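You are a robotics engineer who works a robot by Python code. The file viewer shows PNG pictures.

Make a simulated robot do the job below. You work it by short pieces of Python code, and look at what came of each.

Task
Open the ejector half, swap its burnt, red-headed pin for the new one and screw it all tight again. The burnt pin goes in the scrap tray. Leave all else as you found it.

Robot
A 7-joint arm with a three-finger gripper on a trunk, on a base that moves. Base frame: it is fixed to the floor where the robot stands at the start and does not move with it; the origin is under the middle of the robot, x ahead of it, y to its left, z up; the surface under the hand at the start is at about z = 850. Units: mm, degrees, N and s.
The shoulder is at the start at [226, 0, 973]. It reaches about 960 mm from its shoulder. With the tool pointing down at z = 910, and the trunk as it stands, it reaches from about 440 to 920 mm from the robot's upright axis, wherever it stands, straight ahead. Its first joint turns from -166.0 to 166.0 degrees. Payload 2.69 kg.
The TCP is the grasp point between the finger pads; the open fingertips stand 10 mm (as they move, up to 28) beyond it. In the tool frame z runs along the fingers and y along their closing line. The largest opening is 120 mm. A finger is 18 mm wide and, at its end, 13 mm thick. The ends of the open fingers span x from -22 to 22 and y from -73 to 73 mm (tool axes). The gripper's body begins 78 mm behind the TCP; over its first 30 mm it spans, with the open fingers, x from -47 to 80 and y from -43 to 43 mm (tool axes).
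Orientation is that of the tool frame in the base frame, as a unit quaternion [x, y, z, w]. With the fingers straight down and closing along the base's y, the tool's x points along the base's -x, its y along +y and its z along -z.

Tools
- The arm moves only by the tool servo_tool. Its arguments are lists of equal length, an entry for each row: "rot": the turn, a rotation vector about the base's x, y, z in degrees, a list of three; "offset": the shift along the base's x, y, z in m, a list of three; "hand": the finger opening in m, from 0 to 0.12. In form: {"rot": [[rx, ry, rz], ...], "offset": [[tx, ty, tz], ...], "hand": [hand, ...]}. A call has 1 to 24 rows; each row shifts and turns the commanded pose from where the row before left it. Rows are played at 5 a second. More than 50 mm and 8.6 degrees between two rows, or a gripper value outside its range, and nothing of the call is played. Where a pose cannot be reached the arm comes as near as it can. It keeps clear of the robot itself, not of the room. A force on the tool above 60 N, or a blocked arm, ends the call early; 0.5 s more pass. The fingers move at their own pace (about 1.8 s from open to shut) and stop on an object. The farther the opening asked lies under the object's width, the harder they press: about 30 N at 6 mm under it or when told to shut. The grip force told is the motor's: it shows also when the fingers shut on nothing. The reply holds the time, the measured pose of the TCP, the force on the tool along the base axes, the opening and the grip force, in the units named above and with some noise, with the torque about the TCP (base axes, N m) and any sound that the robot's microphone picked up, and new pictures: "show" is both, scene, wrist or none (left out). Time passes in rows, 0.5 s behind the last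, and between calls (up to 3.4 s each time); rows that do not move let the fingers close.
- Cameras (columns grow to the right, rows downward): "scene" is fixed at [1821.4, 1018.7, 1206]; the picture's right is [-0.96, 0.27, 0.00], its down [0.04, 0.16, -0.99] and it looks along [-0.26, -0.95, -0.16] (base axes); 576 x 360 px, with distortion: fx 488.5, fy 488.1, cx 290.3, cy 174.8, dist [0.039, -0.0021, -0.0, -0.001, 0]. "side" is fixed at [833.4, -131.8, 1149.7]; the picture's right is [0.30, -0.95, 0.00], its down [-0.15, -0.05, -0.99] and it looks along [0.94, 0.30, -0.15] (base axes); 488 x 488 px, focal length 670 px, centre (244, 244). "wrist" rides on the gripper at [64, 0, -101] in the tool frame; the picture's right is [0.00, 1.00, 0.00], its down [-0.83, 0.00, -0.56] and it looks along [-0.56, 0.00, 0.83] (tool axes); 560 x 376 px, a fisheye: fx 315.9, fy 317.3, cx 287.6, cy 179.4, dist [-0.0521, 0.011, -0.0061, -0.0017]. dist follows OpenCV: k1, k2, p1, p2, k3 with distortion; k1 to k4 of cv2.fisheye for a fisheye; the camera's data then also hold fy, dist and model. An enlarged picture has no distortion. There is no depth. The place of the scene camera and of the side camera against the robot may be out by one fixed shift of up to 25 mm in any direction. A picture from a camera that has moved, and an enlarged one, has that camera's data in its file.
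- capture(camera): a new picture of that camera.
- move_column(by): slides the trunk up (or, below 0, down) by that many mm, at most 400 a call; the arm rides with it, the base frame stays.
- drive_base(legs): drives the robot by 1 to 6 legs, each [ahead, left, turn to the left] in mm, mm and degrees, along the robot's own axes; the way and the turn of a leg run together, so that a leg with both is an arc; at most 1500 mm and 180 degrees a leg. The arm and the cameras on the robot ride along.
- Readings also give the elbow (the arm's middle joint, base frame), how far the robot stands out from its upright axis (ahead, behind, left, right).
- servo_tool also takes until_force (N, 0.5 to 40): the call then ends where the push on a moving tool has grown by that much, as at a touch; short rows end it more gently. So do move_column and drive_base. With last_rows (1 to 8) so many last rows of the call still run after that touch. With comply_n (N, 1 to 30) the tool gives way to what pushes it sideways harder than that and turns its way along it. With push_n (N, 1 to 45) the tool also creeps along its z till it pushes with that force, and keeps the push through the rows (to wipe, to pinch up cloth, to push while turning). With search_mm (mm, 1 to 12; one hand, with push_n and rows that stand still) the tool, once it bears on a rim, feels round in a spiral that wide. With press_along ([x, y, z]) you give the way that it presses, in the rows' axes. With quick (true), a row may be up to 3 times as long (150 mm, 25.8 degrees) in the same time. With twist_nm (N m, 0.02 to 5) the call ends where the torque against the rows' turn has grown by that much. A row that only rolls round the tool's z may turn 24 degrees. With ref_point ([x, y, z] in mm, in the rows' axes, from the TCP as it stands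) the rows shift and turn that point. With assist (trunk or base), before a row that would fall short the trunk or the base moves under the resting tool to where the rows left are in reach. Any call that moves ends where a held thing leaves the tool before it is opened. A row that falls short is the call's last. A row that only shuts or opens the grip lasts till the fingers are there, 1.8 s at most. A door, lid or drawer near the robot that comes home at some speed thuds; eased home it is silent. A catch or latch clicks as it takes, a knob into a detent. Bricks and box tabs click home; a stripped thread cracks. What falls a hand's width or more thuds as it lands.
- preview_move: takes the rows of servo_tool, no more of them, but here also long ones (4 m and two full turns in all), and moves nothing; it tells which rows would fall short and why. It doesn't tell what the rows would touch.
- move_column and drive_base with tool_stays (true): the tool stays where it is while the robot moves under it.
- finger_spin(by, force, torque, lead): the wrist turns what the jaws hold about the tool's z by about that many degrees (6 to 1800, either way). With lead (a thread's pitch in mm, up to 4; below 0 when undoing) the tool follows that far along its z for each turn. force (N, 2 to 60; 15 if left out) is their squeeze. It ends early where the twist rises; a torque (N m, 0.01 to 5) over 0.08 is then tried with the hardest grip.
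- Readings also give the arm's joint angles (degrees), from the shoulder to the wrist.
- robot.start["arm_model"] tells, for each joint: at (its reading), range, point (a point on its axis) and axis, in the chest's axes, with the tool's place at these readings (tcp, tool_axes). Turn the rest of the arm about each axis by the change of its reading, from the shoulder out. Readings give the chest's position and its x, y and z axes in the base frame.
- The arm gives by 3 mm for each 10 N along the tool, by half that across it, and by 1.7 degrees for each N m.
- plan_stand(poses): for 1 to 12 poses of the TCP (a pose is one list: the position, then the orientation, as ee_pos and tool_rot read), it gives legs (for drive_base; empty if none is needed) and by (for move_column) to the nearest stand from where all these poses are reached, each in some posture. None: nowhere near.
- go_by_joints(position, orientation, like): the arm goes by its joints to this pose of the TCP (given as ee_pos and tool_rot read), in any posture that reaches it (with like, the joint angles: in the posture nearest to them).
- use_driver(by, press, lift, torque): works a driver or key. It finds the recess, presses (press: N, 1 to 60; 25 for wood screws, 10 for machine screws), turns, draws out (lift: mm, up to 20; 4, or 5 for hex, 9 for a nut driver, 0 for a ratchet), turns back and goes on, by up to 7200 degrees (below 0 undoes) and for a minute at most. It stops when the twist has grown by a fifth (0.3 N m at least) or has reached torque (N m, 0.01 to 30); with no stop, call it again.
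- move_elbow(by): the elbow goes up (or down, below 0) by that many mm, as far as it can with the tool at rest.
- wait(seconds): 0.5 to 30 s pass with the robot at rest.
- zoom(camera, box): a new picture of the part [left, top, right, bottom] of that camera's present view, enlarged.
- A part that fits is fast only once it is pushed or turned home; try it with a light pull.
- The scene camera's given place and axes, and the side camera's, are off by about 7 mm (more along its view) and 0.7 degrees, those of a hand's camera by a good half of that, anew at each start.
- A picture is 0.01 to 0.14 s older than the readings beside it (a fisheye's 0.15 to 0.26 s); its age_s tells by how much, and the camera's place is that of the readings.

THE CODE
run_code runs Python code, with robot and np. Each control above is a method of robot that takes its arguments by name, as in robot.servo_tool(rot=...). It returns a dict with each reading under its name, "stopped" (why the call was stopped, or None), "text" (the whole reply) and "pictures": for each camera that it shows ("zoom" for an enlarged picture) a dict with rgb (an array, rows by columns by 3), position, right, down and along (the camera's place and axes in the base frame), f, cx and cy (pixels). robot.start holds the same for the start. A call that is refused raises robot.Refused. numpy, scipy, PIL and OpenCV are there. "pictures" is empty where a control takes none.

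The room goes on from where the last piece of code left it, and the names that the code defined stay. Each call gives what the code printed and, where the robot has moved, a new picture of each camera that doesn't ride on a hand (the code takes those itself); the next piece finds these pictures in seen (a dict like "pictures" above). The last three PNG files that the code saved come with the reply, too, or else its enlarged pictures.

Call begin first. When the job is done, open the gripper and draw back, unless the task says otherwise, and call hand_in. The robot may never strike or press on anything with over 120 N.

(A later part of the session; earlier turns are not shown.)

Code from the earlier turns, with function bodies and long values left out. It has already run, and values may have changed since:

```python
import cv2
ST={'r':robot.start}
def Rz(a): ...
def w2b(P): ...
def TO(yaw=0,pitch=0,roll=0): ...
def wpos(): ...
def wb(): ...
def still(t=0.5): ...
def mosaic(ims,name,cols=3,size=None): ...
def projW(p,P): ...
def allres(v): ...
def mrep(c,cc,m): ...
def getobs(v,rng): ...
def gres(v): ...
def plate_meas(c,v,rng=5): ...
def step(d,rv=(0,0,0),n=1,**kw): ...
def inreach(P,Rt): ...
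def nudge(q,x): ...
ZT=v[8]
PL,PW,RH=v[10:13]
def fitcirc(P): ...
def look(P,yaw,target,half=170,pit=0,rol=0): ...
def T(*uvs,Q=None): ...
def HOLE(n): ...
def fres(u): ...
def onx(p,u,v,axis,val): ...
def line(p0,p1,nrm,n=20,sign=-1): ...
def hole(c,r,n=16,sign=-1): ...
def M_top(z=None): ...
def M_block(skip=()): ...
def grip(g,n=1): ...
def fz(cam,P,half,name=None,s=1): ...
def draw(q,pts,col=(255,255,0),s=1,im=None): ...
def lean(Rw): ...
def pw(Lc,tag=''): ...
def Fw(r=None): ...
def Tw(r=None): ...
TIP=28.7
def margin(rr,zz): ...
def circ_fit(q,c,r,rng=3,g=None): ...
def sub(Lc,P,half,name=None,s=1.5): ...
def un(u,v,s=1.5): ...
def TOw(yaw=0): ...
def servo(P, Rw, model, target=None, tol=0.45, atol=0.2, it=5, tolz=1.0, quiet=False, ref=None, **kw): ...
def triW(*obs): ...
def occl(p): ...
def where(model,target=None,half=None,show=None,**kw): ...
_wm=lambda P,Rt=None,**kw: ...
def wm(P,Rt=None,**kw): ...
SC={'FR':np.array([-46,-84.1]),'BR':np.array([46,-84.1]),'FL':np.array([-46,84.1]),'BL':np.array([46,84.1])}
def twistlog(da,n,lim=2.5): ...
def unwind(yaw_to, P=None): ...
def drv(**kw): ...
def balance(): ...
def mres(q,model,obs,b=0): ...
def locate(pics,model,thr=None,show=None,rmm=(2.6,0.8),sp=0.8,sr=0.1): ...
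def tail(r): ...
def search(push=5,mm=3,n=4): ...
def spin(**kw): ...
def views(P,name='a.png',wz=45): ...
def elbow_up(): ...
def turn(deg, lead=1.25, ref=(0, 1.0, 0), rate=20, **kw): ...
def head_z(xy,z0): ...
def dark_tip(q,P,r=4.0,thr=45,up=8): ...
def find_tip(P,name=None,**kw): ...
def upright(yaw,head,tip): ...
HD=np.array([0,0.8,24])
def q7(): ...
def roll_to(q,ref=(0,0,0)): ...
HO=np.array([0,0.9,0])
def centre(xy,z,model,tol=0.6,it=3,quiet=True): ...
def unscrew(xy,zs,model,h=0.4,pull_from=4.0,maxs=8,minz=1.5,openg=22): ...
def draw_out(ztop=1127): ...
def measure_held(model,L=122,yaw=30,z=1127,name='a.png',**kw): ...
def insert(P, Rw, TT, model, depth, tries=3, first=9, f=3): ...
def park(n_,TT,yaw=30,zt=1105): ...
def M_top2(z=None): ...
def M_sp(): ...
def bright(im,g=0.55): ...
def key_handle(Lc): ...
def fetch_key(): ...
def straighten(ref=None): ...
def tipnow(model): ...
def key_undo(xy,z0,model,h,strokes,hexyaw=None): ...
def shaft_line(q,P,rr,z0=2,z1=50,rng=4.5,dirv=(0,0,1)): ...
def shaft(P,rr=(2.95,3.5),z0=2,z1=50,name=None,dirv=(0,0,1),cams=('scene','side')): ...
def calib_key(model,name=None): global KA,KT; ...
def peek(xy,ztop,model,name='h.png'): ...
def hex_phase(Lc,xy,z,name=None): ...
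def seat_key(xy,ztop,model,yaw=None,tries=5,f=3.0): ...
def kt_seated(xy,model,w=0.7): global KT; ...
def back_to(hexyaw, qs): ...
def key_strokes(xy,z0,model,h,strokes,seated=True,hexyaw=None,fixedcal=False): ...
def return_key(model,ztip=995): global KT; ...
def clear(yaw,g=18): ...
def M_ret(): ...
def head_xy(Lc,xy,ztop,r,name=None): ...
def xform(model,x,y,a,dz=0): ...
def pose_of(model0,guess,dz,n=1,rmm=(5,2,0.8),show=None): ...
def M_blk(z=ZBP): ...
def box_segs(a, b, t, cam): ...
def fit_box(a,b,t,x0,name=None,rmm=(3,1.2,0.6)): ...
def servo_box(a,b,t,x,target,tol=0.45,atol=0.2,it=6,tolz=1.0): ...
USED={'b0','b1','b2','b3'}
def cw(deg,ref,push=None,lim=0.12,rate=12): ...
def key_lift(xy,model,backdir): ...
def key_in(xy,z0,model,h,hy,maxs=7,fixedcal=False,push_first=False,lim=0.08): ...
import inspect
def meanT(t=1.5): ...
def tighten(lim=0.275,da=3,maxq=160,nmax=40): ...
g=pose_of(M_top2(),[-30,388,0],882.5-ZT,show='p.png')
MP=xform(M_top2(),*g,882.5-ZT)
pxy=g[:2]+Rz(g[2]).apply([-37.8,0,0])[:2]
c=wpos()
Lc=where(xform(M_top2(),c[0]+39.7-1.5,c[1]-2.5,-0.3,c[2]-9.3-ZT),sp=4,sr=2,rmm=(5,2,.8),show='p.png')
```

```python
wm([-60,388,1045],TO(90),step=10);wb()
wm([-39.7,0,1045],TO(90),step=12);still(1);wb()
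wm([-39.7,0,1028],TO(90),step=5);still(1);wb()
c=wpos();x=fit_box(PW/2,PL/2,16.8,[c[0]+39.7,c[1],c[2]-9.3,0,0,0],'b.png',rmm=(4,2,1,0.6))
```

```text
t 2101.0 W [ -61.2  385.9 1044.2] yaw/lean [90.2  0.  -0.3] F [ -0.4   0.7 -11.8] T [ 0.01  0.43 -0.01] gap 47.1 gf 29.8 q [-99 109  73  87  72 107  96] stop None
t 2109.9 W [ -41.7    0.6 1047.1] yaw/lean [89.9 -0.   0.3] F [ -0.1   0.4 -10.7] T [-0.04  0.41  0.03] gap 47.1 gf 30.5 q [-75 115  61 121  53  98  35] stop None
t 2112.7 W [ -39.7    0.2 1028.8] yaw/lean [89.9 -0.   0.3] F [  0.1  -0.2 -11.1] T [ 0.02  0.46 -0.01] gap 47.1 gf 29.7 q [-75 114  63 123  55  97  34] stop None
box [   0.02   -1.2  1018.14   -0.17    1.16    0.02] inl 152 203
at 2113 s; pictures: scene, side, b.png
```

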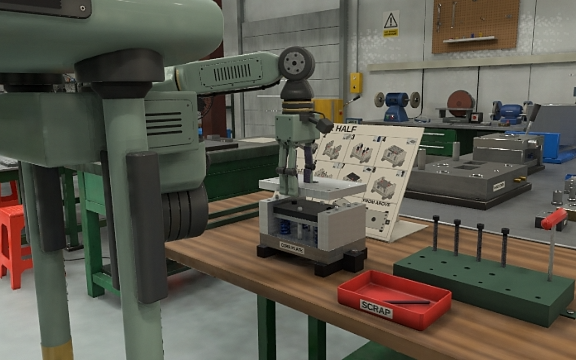

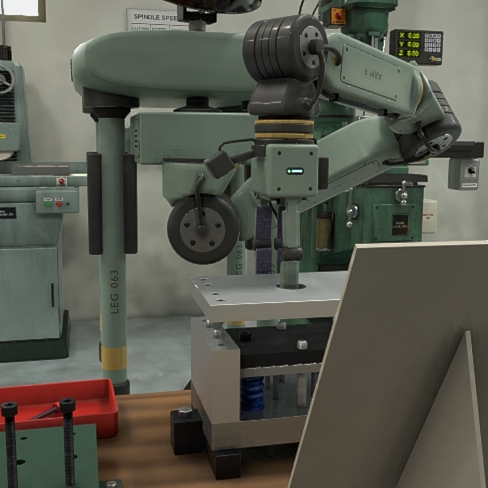

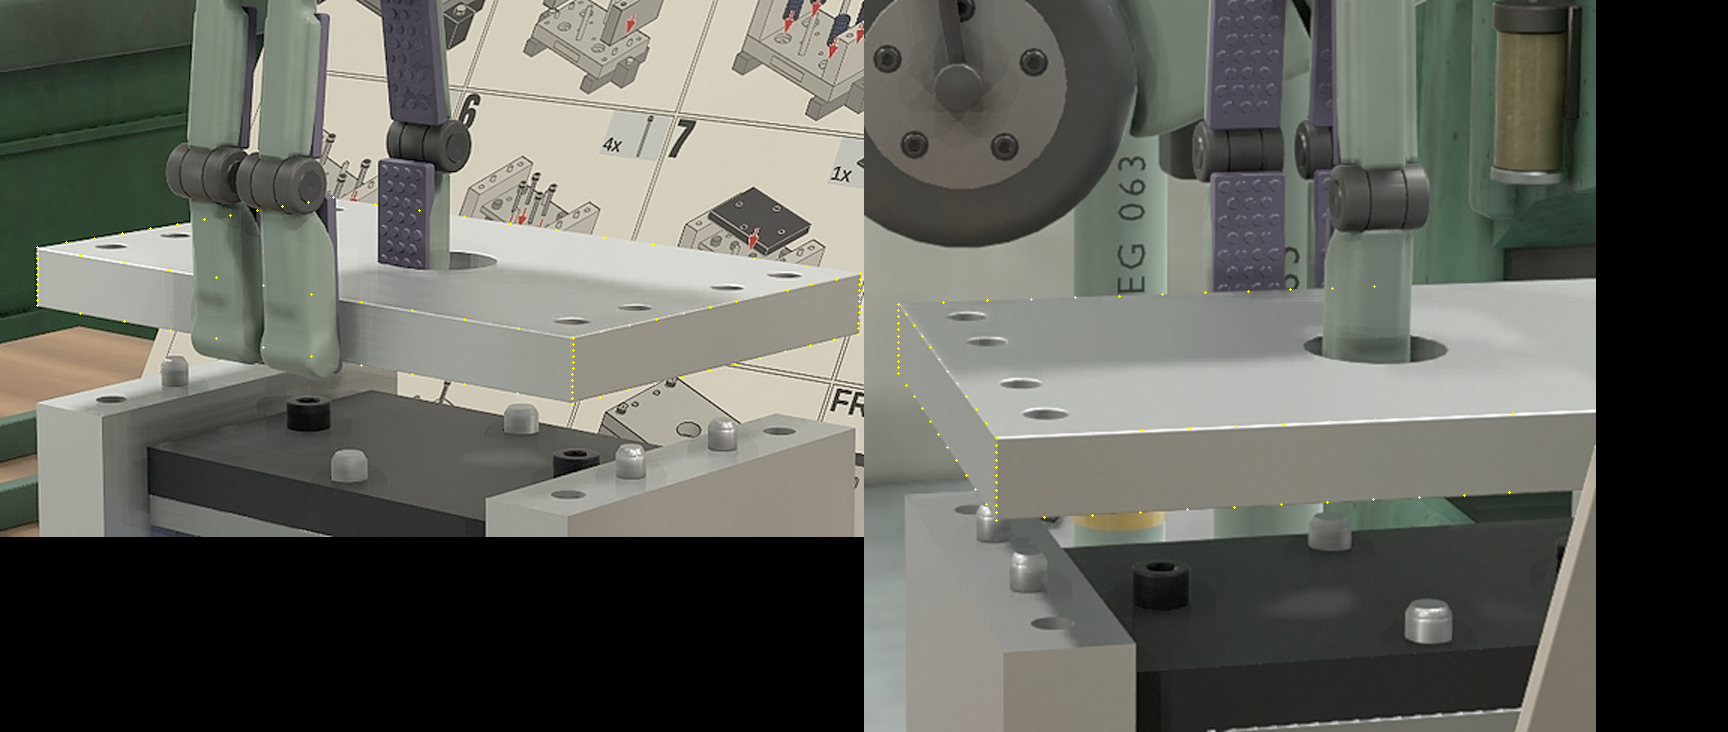

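```python
x=servo_box(PW/2,PL/2,16.8,x,[0,0,1008],tol=0.8,it=3)
x=servo_box(PW/2,PL/2,16.8,x,[0,0,1001.5],tol=0.4,it=7);wb()
x=fit_box(PW/2,PL/2,16.8,x,'b.png')
```

```text
box [  -0.76   -0.99 1007.76    0.15    0.3     0.03] inl 150 203
box [   0.11   -0.22 1007.31   -0.23    0.06   -0.03] inl 156 207
box [   0.42   -0.31 1007.96    0.21   -0.23    0.08] inl 170 215
box [   0.45    0.65 1001.59    0.24   -0.28    0.14] inl 166 200
box [  -0.08    0.03 1001.72   -0.16    0.16    0.07] inl 161 202
t 2118.7 W [ -41.1    2.2 1010. ] yaw/lean [89.8 -1.2  0.3] F [  0.3   0.3 -10.7] T [0.01 0.44 0.02] gap 47.1 gf 29.3 q [-76 113  64 126  57  95  34] stop None
box [  -0.07    0.04 1001.72   -0.18    0.17    0.06] inl 157 199
at 2119 s; pictures: scene, side, b.png
```

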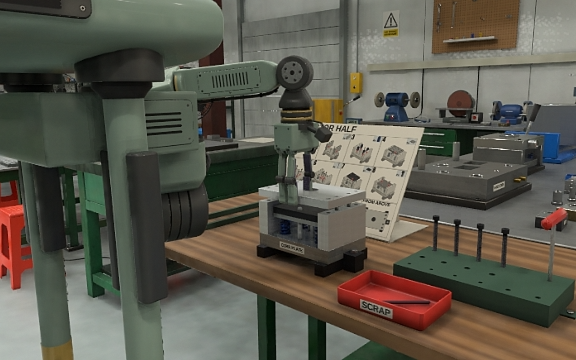

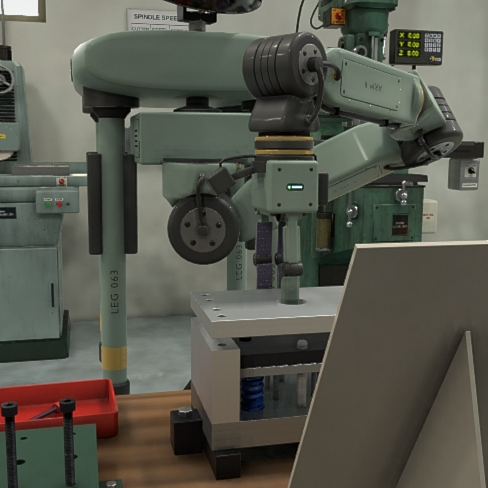

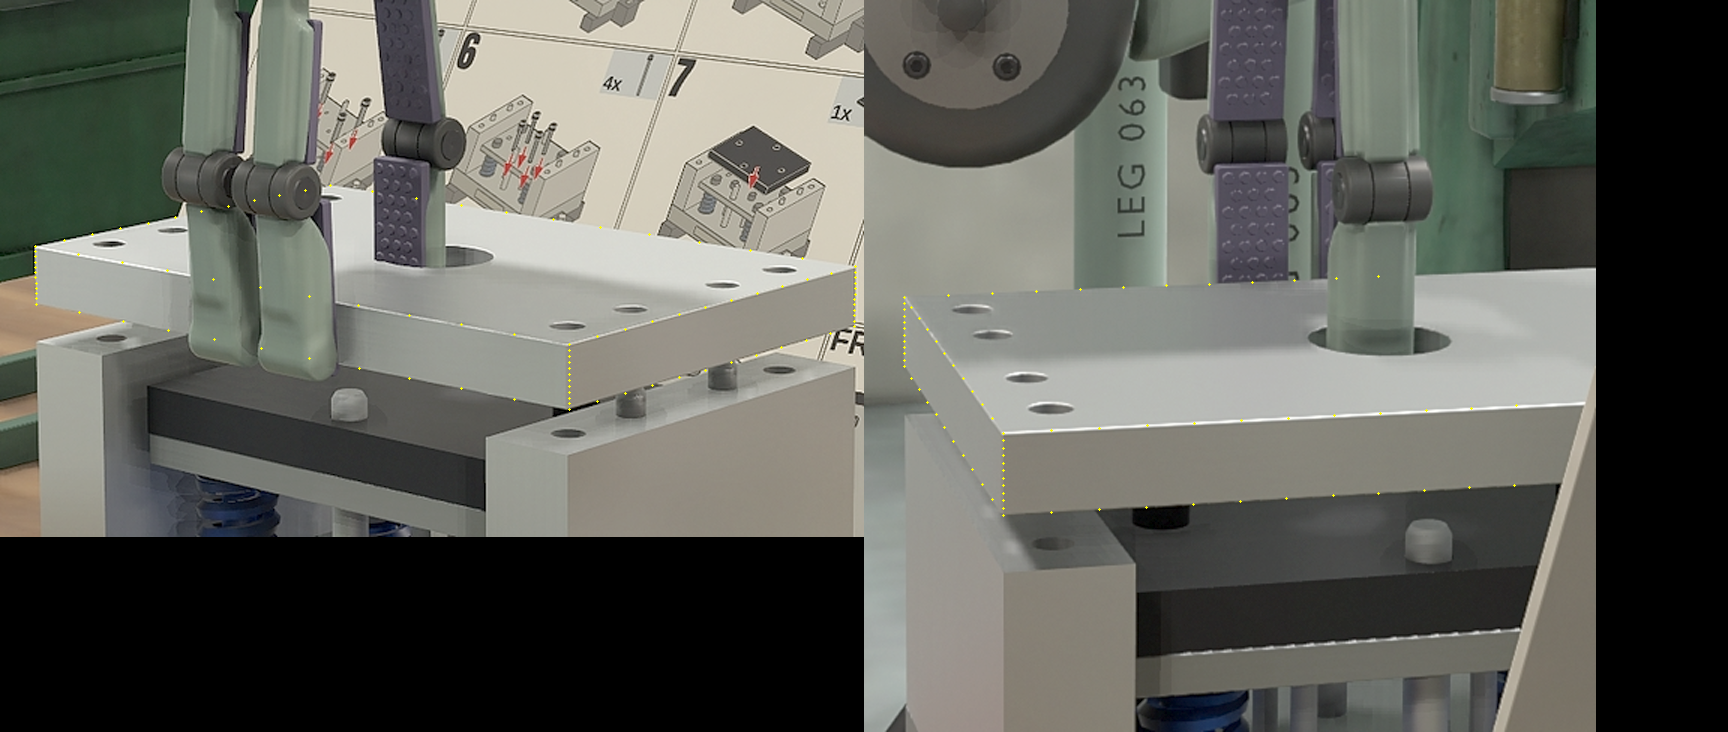

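```python
r=step((0,0,-14),n=14,until_force=9);still(1);wb()
x=fit_box(PW/2,PL/2,16.8,[0,0,wpos()[2]-8.6,0,0,0],'b.png')
```

```text
t 2122.7 W [-39.9   2.3 999.8] yaw/lean [89.8 -1.3  0.3] F [ 0.7 -0.2 -6. ] T [-0.12 -0.06  0.12] gap 47.1 gf 29.6 q [-76 112  66 127  59  94  33] stop None
box [ -0.49   0.41 990.33   0.12   0.19   0.02] inl 163 211
at 2123 s; pictures: scene, side, b.png
```

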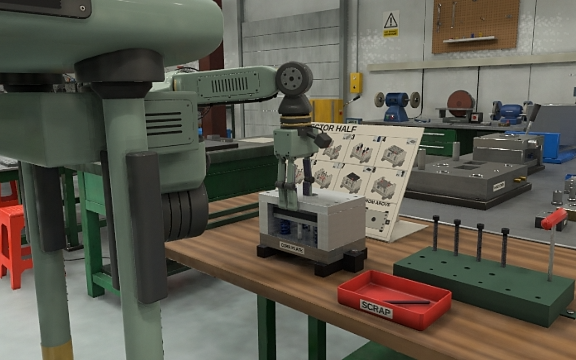

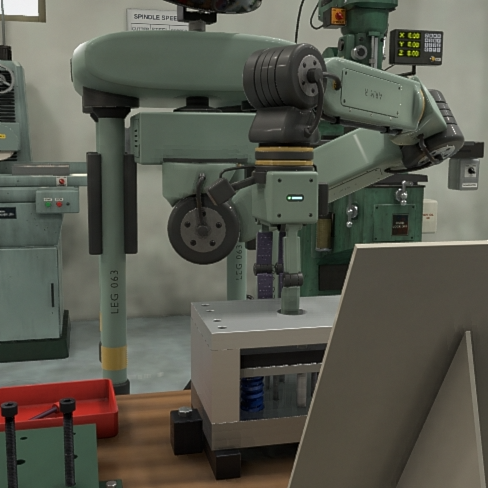

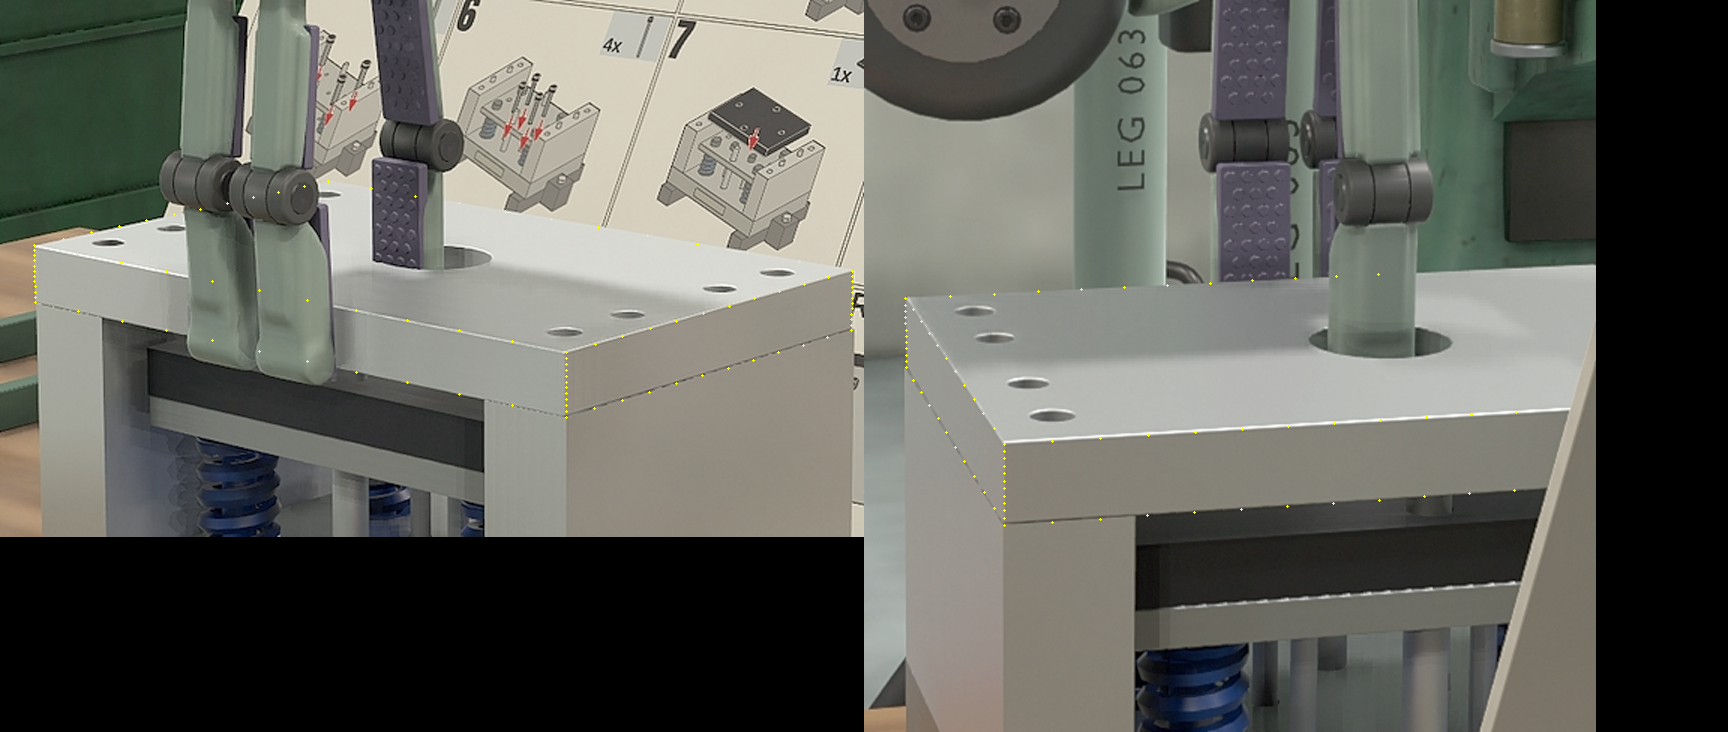

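```python
r=step((0.4,-0.4,-1.2),n=3,until_force=6);still();wb()
x=fit_box(PW/2,PL/2,16.8,[0,0,ZT,0,0,0])
grip(60);still();wb()
r=step((1.2,0,0),n=1)
r=step((0,0,30),n=10,until_force=5);still();wb()
step((0,0,40),n=4);still()
x=fit_box(PW/2,PL/2,16.8,[0,0,ZT,0,0,0],'b.png')
```

```text
t 2124.6 W [ -40.4    1.4 1000. ] yaw/lean [89.8 -1.3  0.3] F [  4.4  -0.9 -12.3] T [0.06 0.37 0.21] gap 47.1 gf 29.8 q [-76 112  65 127  59  94  33] stop None
box [ -0.94   0.4  990.69   0.17   0.16  -0.03] inl 153 204
t 2127.3 W [ -39.7    1.3 1004. ] yaw/lean [89.8 -1.3  0.3] F [-0.3 -0.7  0.3] T [-0.01 -0.    0.04] gap 59.6 gf 0.1 q [-76 112  65 126  58  94  33] stop None
t 2131.4 W [ -39.8    4.5 1030.2] yaw/lean [89.8 -1.3  0.3] F [-0.7  0.3 -0.2] T [0.01 0.02 0.  ] gap 59.6 gf 0.1 q [-76 114  62 124  56  97  34] stop None
box [ -0.95   0.33 990.32   0.08   0.13  -0.12] inl 176 227
at 2133 s; pictures: scene, side, b.png
```

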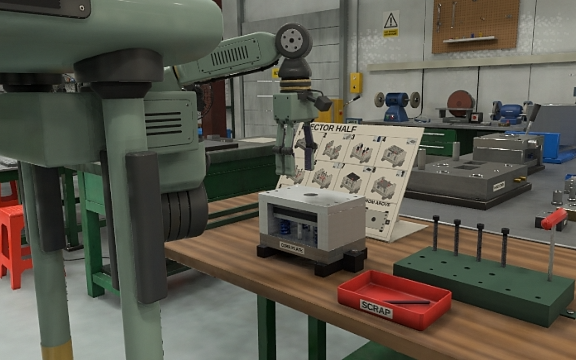

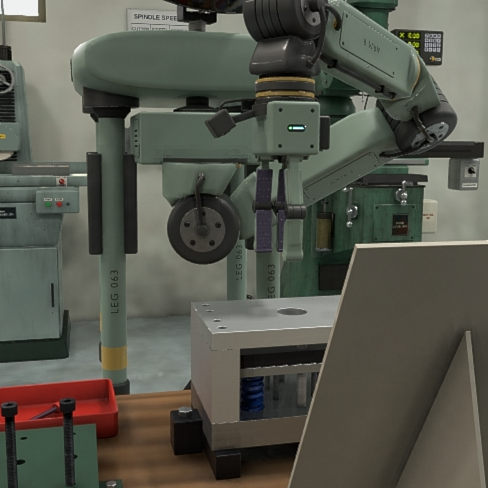

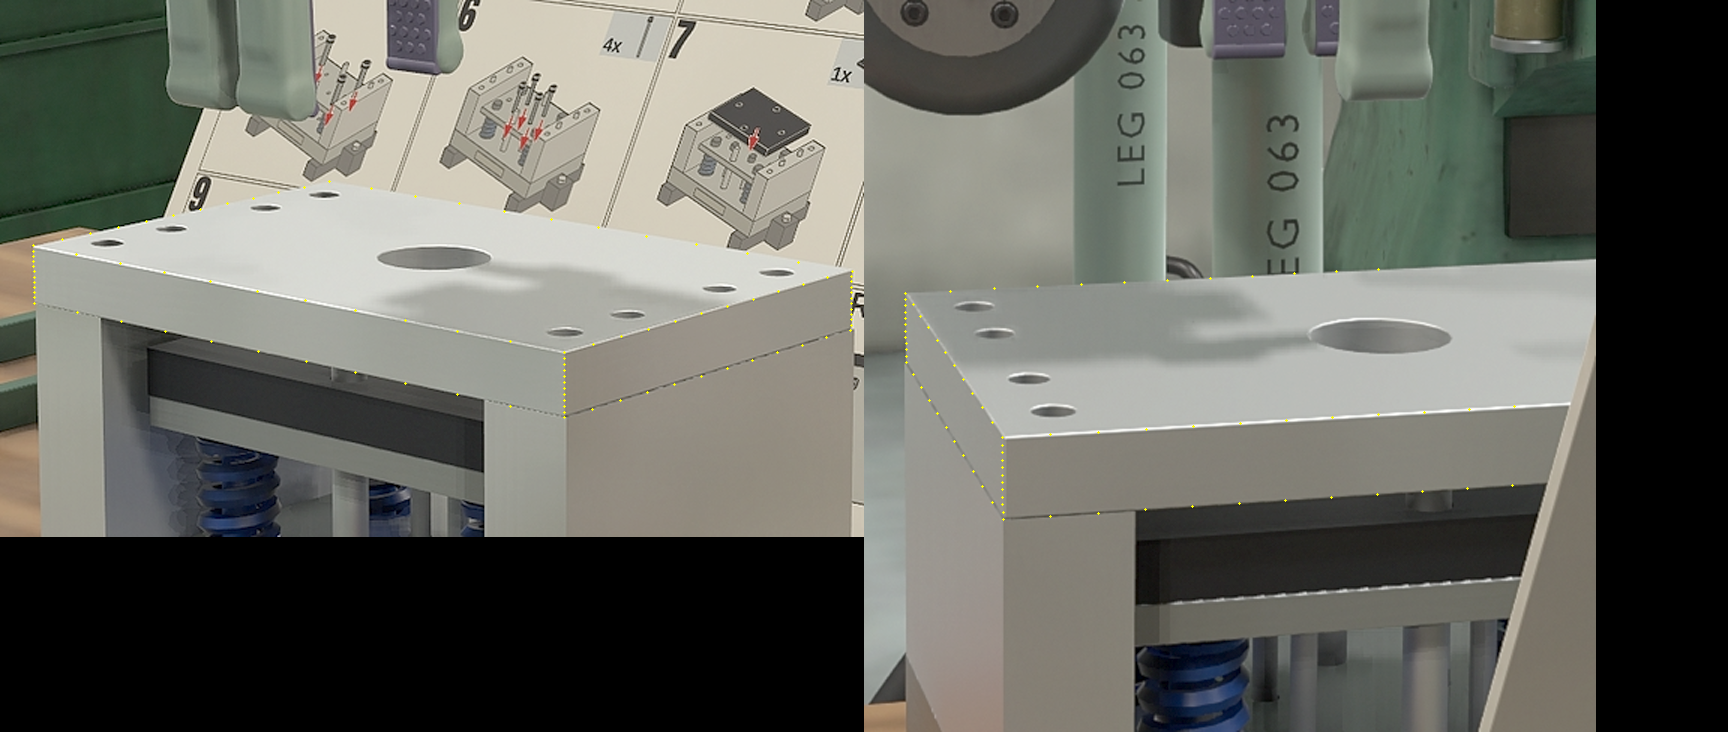

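```python
ims=[]
for cam,P,h in [('scene',[-62.5,-97.5,975],10),('scene',[-62.5,97.5,975],10),('scene',[62.5,-97.5,975],10),('side',[62.5,-97.5,975],10),('side',[-62.5,-97.5,975],10)]:
    q=fz(cam,P,h);im=np.asarray(q['rgb']).astype('uint8');sc=q['f']/np.linalg.norm(w2b(P)-q['position']);u,v=projW(q,np.array([P],float))[0]
    r_=int(12*sc);u=int(u);v=int(v);c=im[max(0,v-r_):v+r_,max(0,u-r_):u+r_];ims.append(cv2.resize(c,(480,480),interpolation=cv2.INTER_CUBIC));print(sc)
mosaic(ims,'c.png',3)
```

```text
8.00921226344281
7.045541835825204
7.2606573479355205
16.918829881994473
14.254181815406584
at 2133 s; pictures: c.png
```

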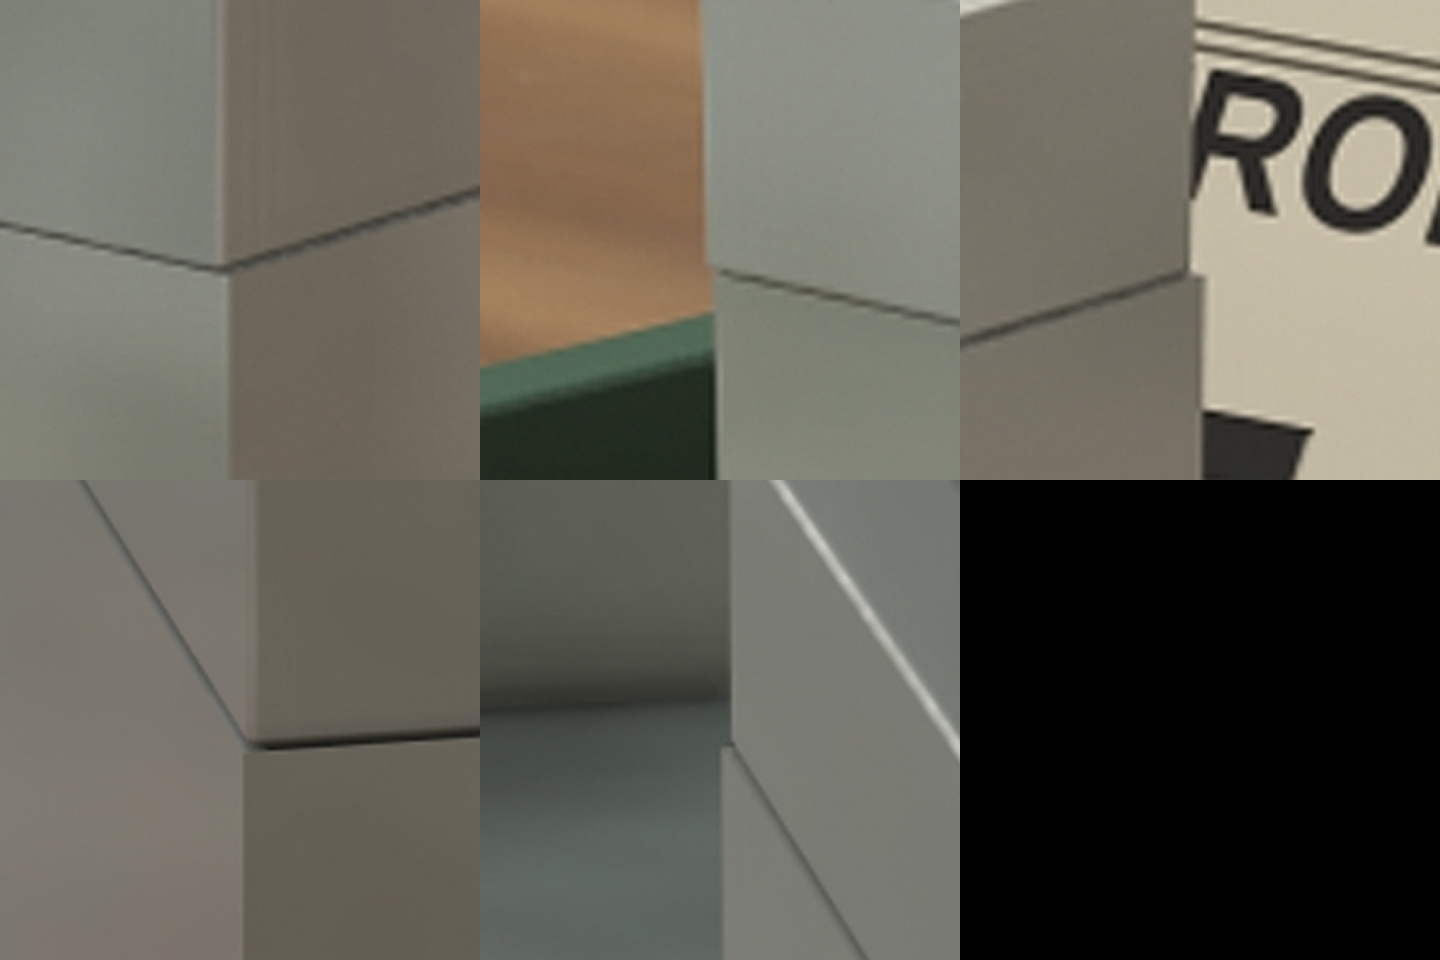

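```python
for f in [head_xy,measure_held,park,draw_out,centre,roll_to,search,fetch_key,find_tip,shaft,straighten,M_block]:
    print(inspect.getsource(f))
print(SC,{k:HOLE(k) for k in ['b0','b1','b2','b3']},HO)
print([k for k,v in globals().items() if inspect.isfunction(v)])
```

```text
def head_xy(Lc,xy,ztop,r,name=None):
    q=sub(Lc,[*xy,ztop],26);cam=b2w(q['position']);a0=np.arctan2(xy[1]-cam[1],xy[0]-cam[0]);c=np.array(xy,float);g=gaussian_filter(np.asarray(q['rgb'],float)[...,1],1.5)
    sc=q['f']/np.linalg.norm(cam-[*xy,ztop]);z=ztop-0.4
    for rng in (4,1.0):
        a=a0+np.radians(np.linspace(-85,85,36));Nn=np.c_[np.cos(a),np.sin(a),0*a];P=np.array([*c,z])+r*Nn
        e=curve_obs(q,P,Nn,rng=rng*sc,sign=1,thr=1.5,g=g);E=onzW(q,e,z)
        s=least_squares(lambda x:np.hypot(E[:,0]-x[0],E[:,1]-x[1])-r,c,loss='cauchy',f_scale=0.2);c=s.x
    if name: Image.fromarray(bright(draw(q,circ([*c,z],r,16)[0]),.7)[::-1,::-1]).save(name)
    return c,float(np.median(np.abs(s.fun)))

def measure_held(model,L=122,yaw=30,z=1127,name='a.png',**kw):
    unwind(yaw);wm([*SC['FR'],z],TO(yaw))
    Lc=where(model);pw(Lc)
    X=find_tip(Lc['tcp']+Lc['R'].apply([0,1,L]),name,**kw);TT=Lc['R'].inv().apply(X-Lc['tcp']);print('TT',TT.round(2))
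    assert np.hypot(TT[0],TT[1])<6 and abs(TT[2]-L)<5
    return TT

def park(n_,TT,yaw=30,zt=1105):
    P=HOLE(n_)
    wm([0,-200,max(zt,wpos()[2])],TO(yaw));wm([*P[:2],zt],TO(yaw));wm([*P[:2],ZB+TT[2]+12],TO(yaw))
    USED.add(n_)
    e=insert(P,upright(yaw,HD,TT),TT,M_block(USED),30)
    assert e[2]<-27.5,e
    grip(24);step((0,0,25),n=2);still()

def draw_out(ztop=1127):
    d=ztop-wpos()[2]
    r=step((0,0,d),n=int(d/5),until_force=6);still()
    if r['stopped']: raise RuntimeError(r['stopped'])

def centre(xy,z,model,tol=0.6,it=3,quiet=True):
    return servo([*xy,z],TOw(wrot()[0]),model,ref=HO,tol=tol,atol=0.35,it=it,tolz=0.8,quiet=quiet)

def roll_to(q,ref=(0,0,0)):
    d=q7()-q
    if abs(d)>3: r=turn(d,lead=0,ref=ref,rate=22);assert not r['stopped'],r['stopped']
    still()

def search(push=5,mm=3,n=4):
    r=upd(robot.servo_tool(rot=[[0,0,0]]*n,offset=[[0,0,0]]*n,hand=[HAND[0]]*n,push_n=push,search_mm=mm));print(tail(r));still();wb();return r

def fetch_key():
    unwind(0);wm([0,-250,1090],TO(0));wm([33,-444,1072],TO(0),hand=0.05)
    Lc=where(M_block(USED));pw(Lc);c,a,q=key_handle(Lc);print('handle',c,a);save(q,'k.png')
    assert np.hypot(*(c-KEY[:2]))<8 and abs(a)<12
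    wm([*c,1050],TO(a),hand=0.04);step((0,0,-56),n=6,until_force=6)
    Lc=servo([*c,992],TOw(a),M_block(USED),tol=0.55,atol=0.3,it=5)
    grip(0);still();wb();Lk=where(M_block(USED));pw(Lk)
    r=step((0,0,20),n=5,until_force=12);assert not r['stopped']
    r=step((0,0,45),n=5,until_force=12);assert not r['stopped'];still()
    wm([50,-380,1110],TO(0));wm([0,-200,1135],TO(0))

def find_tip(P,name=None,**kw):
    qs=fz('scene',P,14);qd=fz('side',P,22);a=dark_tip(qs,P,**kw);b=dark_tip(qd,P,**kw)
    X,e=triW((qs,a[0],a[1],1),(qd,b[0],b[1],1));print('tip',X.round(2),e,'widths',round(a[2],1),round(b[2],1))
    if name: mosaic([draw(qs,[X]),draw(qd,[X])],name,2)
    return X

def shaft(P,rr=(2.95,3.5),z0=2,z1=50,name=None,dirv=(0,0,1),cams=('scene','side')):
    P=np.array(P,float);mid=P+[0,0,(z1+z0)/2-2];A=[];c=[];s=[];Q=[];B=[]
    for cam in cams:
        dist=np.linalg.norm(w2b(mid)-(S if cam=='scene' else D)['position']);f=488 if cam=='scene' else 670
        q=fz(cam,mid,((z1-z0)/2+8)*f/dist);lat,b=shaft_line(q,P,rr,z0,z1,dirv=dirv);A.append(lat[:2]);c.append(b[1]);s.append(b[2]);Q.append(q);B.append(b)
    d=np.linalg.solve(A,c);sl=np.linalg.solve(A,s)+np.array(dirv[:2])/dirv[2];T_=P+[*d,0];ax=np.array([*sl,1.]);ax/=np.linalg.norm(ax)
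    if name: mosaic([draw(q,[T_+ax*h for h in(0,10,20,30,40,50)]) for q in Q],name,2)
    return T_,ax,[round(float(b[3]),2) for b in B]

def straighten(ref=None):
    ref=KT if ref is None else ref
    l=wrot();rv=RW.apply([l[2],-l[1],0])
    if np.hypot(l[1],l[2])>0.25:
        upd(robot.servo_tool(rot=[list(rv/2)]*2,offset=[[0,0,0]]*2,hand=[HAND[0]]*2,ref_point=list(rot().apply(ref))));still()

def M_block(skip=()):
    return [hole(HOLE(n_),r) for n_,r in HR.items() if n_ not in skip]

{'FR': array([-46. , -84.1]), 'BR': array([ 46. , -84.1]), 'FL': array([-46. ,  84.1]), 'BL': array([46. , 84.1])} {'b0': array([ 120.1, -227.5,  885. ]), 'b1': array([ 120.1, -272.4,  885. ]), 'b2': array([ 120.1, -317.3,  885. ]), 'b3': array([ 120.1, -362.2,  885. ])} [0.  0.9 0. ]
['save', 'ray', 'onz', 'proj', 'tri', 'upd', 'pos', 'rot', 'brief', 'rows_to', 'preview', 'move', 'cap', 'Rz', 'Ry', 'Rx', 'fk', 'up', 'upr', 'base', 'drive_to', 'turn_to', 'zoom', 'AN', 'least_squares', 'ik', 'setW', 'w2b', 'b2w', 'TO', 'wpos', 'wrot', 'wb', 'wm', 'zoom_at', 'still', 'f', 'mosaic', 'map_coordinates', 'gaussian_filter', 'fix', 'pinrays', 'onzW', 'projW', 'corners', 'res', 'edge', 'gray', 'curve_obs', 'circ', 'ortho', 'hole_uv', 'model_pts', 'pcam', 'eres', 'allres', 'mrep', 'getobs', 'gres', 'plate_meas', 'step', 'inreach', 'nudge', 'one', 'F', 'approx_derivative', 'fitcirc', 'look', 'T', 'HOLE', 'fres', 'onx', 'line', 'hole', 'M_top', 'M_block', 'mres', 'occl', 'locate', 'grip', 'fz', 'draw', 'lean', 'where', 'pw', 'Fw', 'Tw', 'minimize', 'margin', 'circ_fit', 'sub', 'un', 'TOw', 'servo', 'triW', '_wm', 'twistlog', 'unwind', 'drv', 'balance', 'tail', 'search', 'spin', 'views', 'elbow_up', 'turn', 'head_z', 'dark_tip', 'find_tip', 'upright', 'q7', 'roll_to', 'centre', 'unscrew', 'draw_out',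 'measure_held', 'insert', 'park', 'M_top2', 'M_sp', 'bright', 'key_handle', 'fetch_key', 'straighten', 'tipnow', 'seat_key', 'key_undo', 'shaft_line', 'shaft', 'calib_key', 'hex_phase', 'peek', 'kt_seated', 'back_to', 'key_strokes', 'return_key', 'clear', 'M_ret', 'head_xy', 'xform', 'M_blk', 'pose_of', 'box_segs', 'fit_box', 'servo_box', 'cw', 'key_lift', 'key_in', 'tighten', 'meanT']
at 2133 s; pictures: none, as the robot has not moved
```

```python
print(HD)
def over_block(n_,yaw=30):
    P=HOLE(n_);unwind(yaw)
    wm([0,-200,1100],TO(yaw),hand=0.024);wm([*P[:2],1060],TO(yaw));wm([P[0]-18,P[1]-10,1012],TO(yaw));still()
    Lc=where(M_block(USED));pw(Lc)
    c,e=head_xy(Lc,P[:2],958,6.4,'h.png');print('head',c.round(2),'off',(c-P[:2]).round(2),round(e,2));return c
step((0,0,30),n=2);c=over_block('b3');wb()
```

```text
[ 0.   0.8 24. ]
 true [ 103.67 -373.01 1012.21] [29.94  0.06  0.13] read [ 103.2 -373.  1014. ] fit 128 128 0.02
head [ 119.64 -363.05] off [-0.46 -0.85] 0.02
t 2141.7 W [ 103.2 -373.  1014. ] yaw/lean [30.1  0.1 -0. ] F [ 0.3  0.4 -0.3] T [-0.02 -0.03  0.01] gap 23.8 gf 0.1 q [ -2 112  87  70  70 100  79] stop None
at 2142 s; pictures: scene, side, h.png
```

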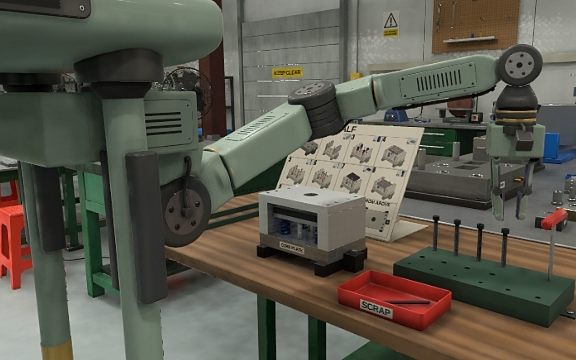

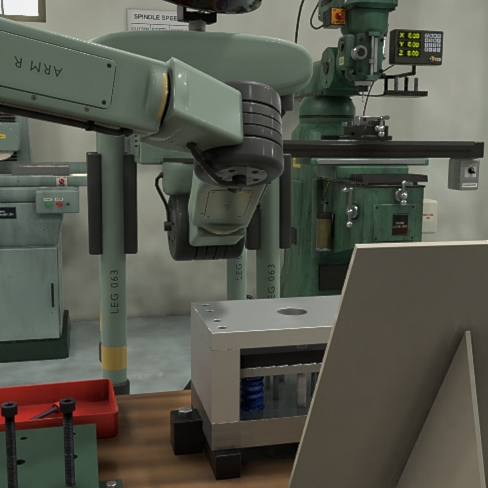

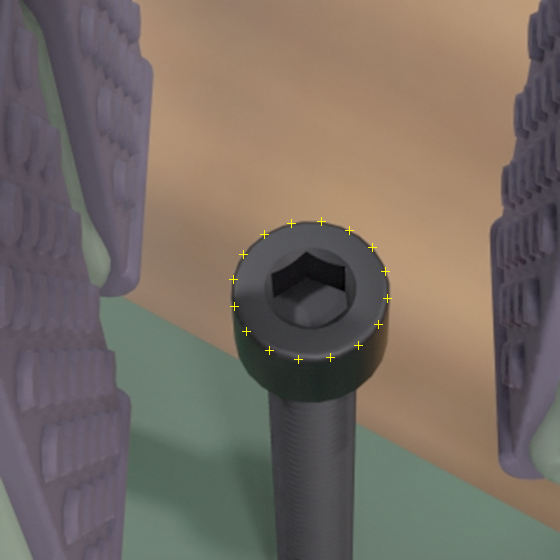

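```python
def pick_long(n_,c,yaw=30):
    wm([*c,1005],TO(yaw));
    servo([*c,990],TOw(yaw),M_block(USED),ref=HO,tol=0.8,atol=0.3,it=3,quiet=True)
    r=step((0,0,-11),n=4,until_force=4);assert not r['stopped']
    Lc=servo([*c,979],TOw(yaw),M_block(USED),ref=HO,tol=0.5,atol=0.3,it=5,tolz=0.7)
    grip(0);still();wb();assert 10<ST['r']['finger_gap']<14
    r=step((0,0,42),n=10,until_force=6);still();assert not r['stopped'],r['stopped']
    USED.discard(n_)
    wm([*c,1100],TO(yaw));wm([20,-190,1130],TO(yaw))
pick_long('b3',c);TT=measure_held(M_top2(),L=123,z=1130);wb()
```

```text
servo it1 err [-0.44 -0.14 -0.04] true [ 120.53 -363.68  979.04] [29.95  0.12  0.09] read [ 121.  -363.6  978.5] fit 128 128 0.03
t 2148.5 W [ 121.1 -363.7  978.5] yaw/lean [30.1  0.   0.1] F [ 1.  -0.7 -0.7] T [-0.01 -0.06  0.04] gap 12.2 gf 29.6 q [ -3 109  88  71  72  97  80] stop None
 true [ -46.81  -86.63 1126.25] [30.02 -0.02 -0.12] read [ -46.4  -86.5 1126.1] fit 105 117 0.06
tip [ -47.84  -85.3  1002.41] [0.03, 0.03] widths 6.6 6.5
TT [  0.39   1.46 123.85]
t 2156.7 W [ -46.4  -86.5 1126.1] yaw/lean [30.1 -0.  -0.2] F [ 0.8 -0.7 -0.5] T [-0.02 -0.03  0.  ] gap 12.2 gf 30.3 q [-54 115  52 111  51 112  77] stop None
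at 2157 s; pictures: scene, side, a.png
```

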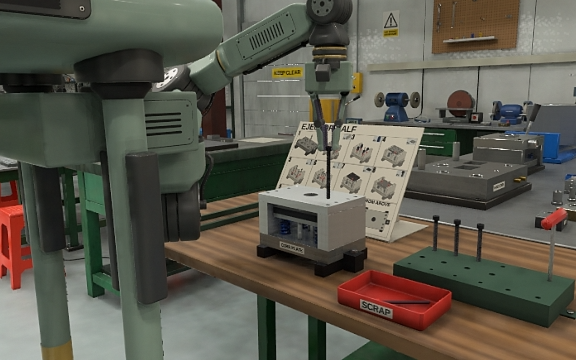

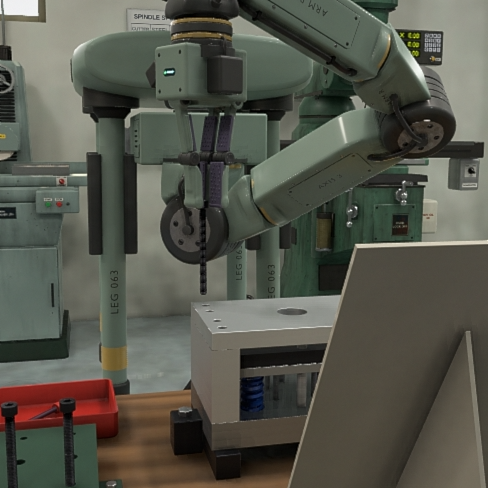

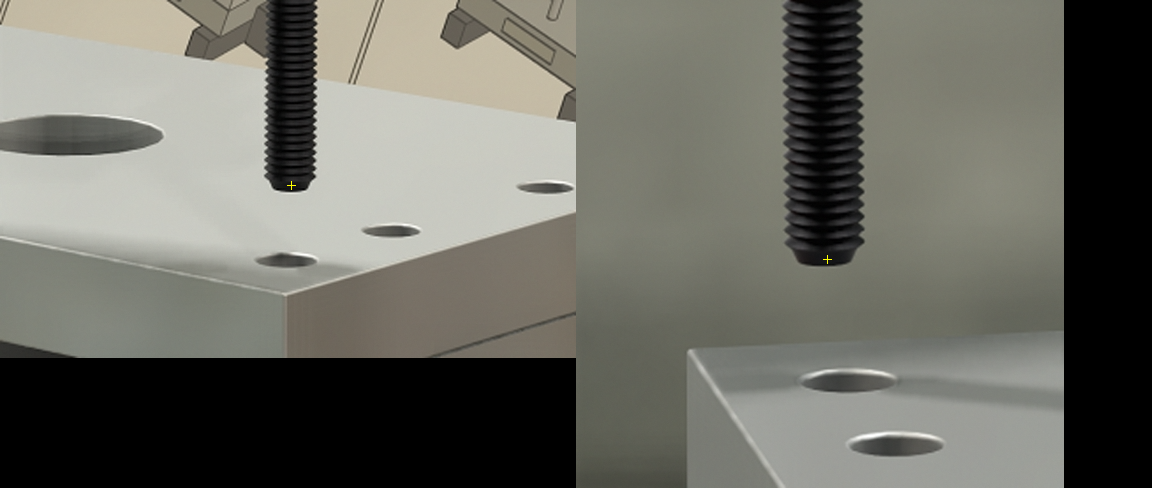

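```python
POFF=np.array([-0.45,0.4]);INS=set()
def MT():
    m=M_top()+[hole([*SC[k],ZT],4.4) for k in SC if k not in INS]
    return xform(m,*POFF,0)
TT=measure_held(MT(),L=123,z=1129)
def put_long(k,TT,yaw=30):
    P=np.array([*(SC[k]+POFF*0.6),ZT])
    wm([*P[:2],1130],TO(yaw));elbow_up()
    Rw=upright(yaw,HD,TT)
    for k_ in range(4):
        Lc=servo(P+[0,0,2.5],Rw,MT(),ref=TT,tol=0.45,atol=0.3,it=6,tolz=0.9,quiet=True)
        r=step((0,0,-10),n=7,until_force=3);still()
        Lc=where(MT());tp=Lc['tcp']+Lc['R'].apply(TT);print('try',k_,'tip-P',(tp-P).round(1),'stopped',bool(r['stopped']),'F',Fw().round(1))
        if tp[2]<P[2]-3.5: break
        step((0,0,3),n=1)
    else: raise RuntimeError('not in')
    INS.add(k)
    for dep in (25,55,82):
        r=step((P[0]-tp[0],P[1]-tp[1],P[2]-dep-tp[2]),n=max(3,int((tp[2]-P[2]+dep)/3)),until_force=5);still()
        Lc=where(MT());tp=Lc['tcp']+Lc['R'].apply(TT);print('tip-P',(tp-P).round(1),'stopped',bool(r['stopped']),'F',Fw().round(1),'T',Tw().round(2))
        if r['stopped']: return False
    return True
print(put_long('BL',TT));wb()
```

```text
true [ -45.46  -83.62 1130.11] [30.03 -0.04 -0.11] read [ -46.3  -83.2 1130.3] fit 112 122 0.06
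tip [ -46.23  -82.57 1006.37] [0.04, 0.04] widths 6.6 6.4
TT [  0.34   1.13 123.74]
try 0 tip-P [ 1.   1.7 -6.2] stopped False F [-0.2  0.1 -0.7]
tip-P [  0.7  -0.2 -25.4] stopped False F [-0.2  0.5  0.2] T [ 0.04 -0.01  0.02]
tip-P [ -1.1  -0.2 -54.5] stopped False F [0.4 0.5 0. ] T [ 0.02 -0.04  0.01]
tip-P [ -1.1   0.5 -82.9] stopped False F [ 0.8 -0.5 -0.4] T [-0.03 -0.01 -0.05]
True
t 2177.5 W [  45.7   85.1 1031.5] yaw/lean [29.8  0.2  0.1] F [ 0.8 -0.5 -0.4] T [-0.03 -0.01 -0.05] gap 12.2 gf 30.1 q [-72 111  70 105  64 102 111] stop None
at 2177 s; pictures: scene, side, a.png
```

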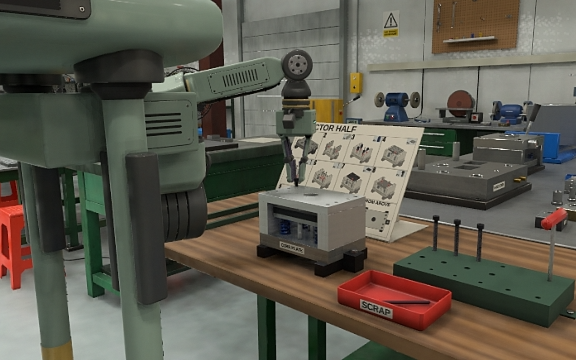

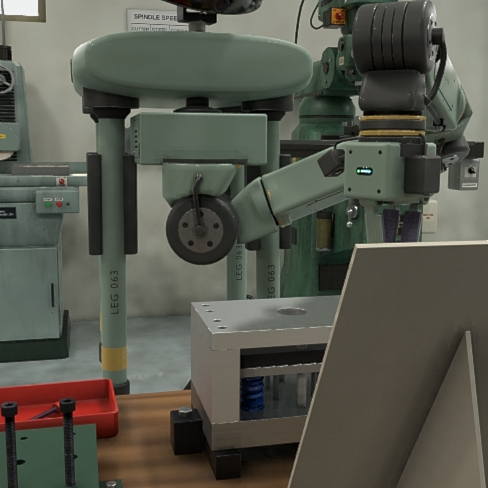

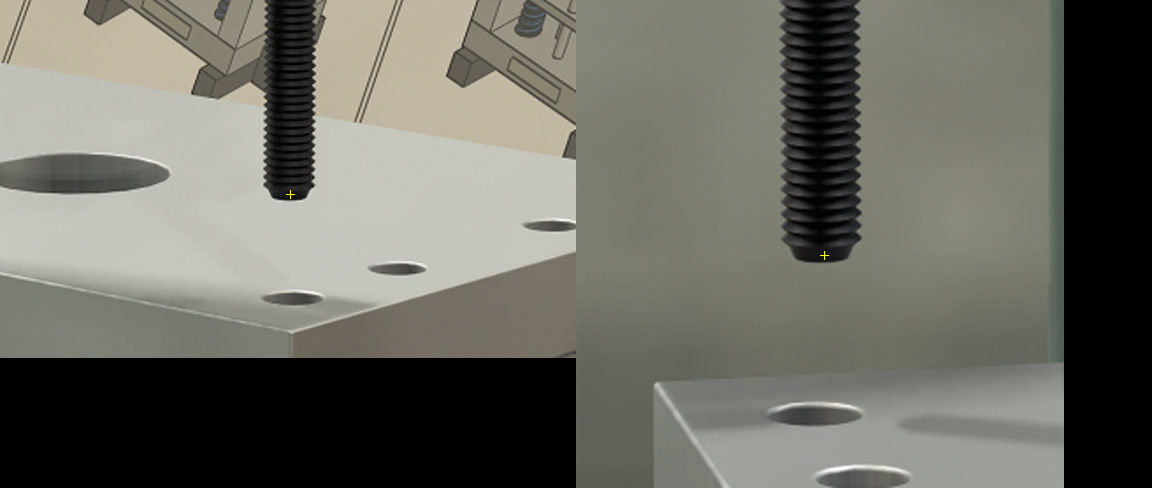

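```python
def land(k,TT):
    r=step((0,0,-11),n=11,until_force=3);still()
    Lc=where(MT());tp=Lc['tcp']+Lc['R'].apply(TT);print('tip depth',(ZT-tp[2]).round(1),'stopped',bool(r['stopped']),'F',Fw().round(1),'tcp',Lc['tcp'].round(1))
    return 95-(ZT-tp[2])
def headtop(k,z0=1001,name=None):
    xy=SC[k];q=fz('scene',[*xy,z0-2],12,name)
    return q
h=land('BL',TT);print('h',h)
grip(22);still()
headtop('BL',1001,'a.png');wb()
```

```text
tip depth 89.6 stopped True F [ 1.3 -0.9 -2.6] tcp [  46.3   84.1 1024.4]
h 5.387468133980974
t 2181.7 W [  46.5   83.6 1025.7] yaw/lean [29.9 -0.1  0. ] F [-0.3  0.7  0.4] T [-0.02 -0.06  0.02] gap 21.6 gf 0.0 q [-72 110  71 106  65 102 111] stop None
at 2182 s; pictures: scene, side, a.png
```

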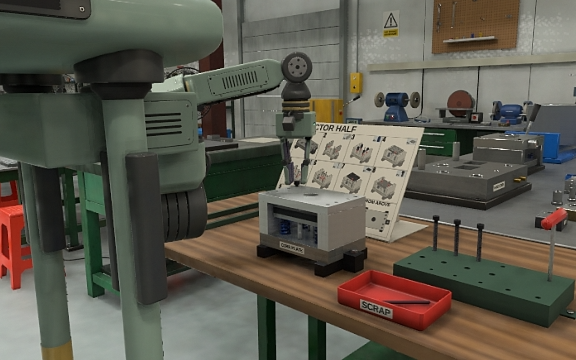

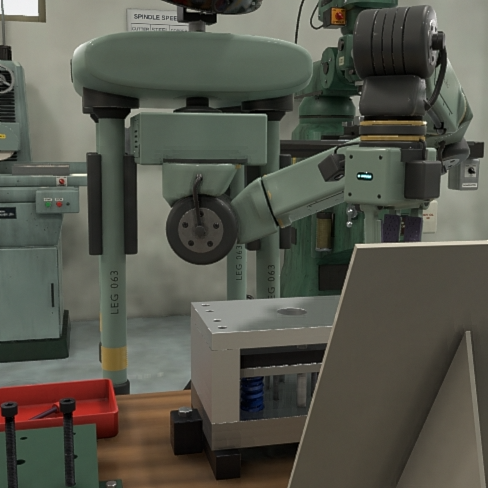

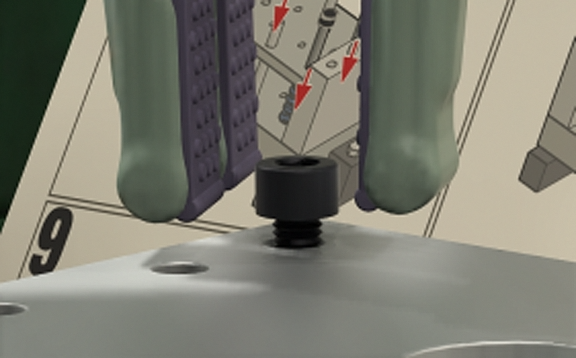

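```python
def screw_in(k,h,maxs=8,openg=22,minz=2.2,first=False):
    xy=SC[k];ims=[]
    for i in range(maxs):
        if ST['r']['finger_gap']<openg-3: grip(openg)
        roll_to(-150,HO);elbow_up()
        Lc=centre(xy,ZT+TIP+max(minz,h-0.3),MT())
        grip(0);gap=ST['r']['finger_gap'];F0=Fw();q0=q7()
        if first and i==0: step((0,0,-1.2),n=2,until_force=3)
        a=150-q7()
        if h<1.8:
            r=cw(a/2,HO,lim=0.08,rate=6.6)
            if not r['stopped']: r=cw(a/2,HO,lim=0.08,rate=6.6)
        else: r=cw(a,HO,lim=0.12,rate=14)
        h-=1.25*(q7()-q0)/360
        print(i,'at',Lc['tcp'].round(1),'gap',gap,'F',F0.round(1),Fw().round(1),'T',Tw().round(2),'turned',round(q7()-q0),'h',round(h,1),r['stopped'])
        if r['stopped']: return h,True
    return h,False
h,ok=screw_in('BL',h,maxs=2,first=True)
grip(22);roll_to(111,HO);headtop('BL',1001,'a.png');wb()
```

```text
0 at [  45.2   84.2 1024.5] gap 11.3 F [0.2 0.7 0.6] [ 3.6 -2.5 -0.5] T [ 0.02 -0.    0.01] turned 294 h 4.4 None
1 at [  44.3   83.7 1023.1] gap 11.5 F [2.3 0.7 0.8] [1.3 1.4 0.2] T [ 0.05 -0.02  0.  ] turned 290 h 3.4 None
t 2209.8 W [  46.4   83.9 1022.1] yaw/lean [26.9 -0.1  0.1] F [0.1 0.2 0.1] T [ 0.03 -0.02  0.01] gap 21.6 gf 0.0 q [-72 111  72 106  64 100 114] stop None
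at 2210 s; pictures: scene, side, a.png
```

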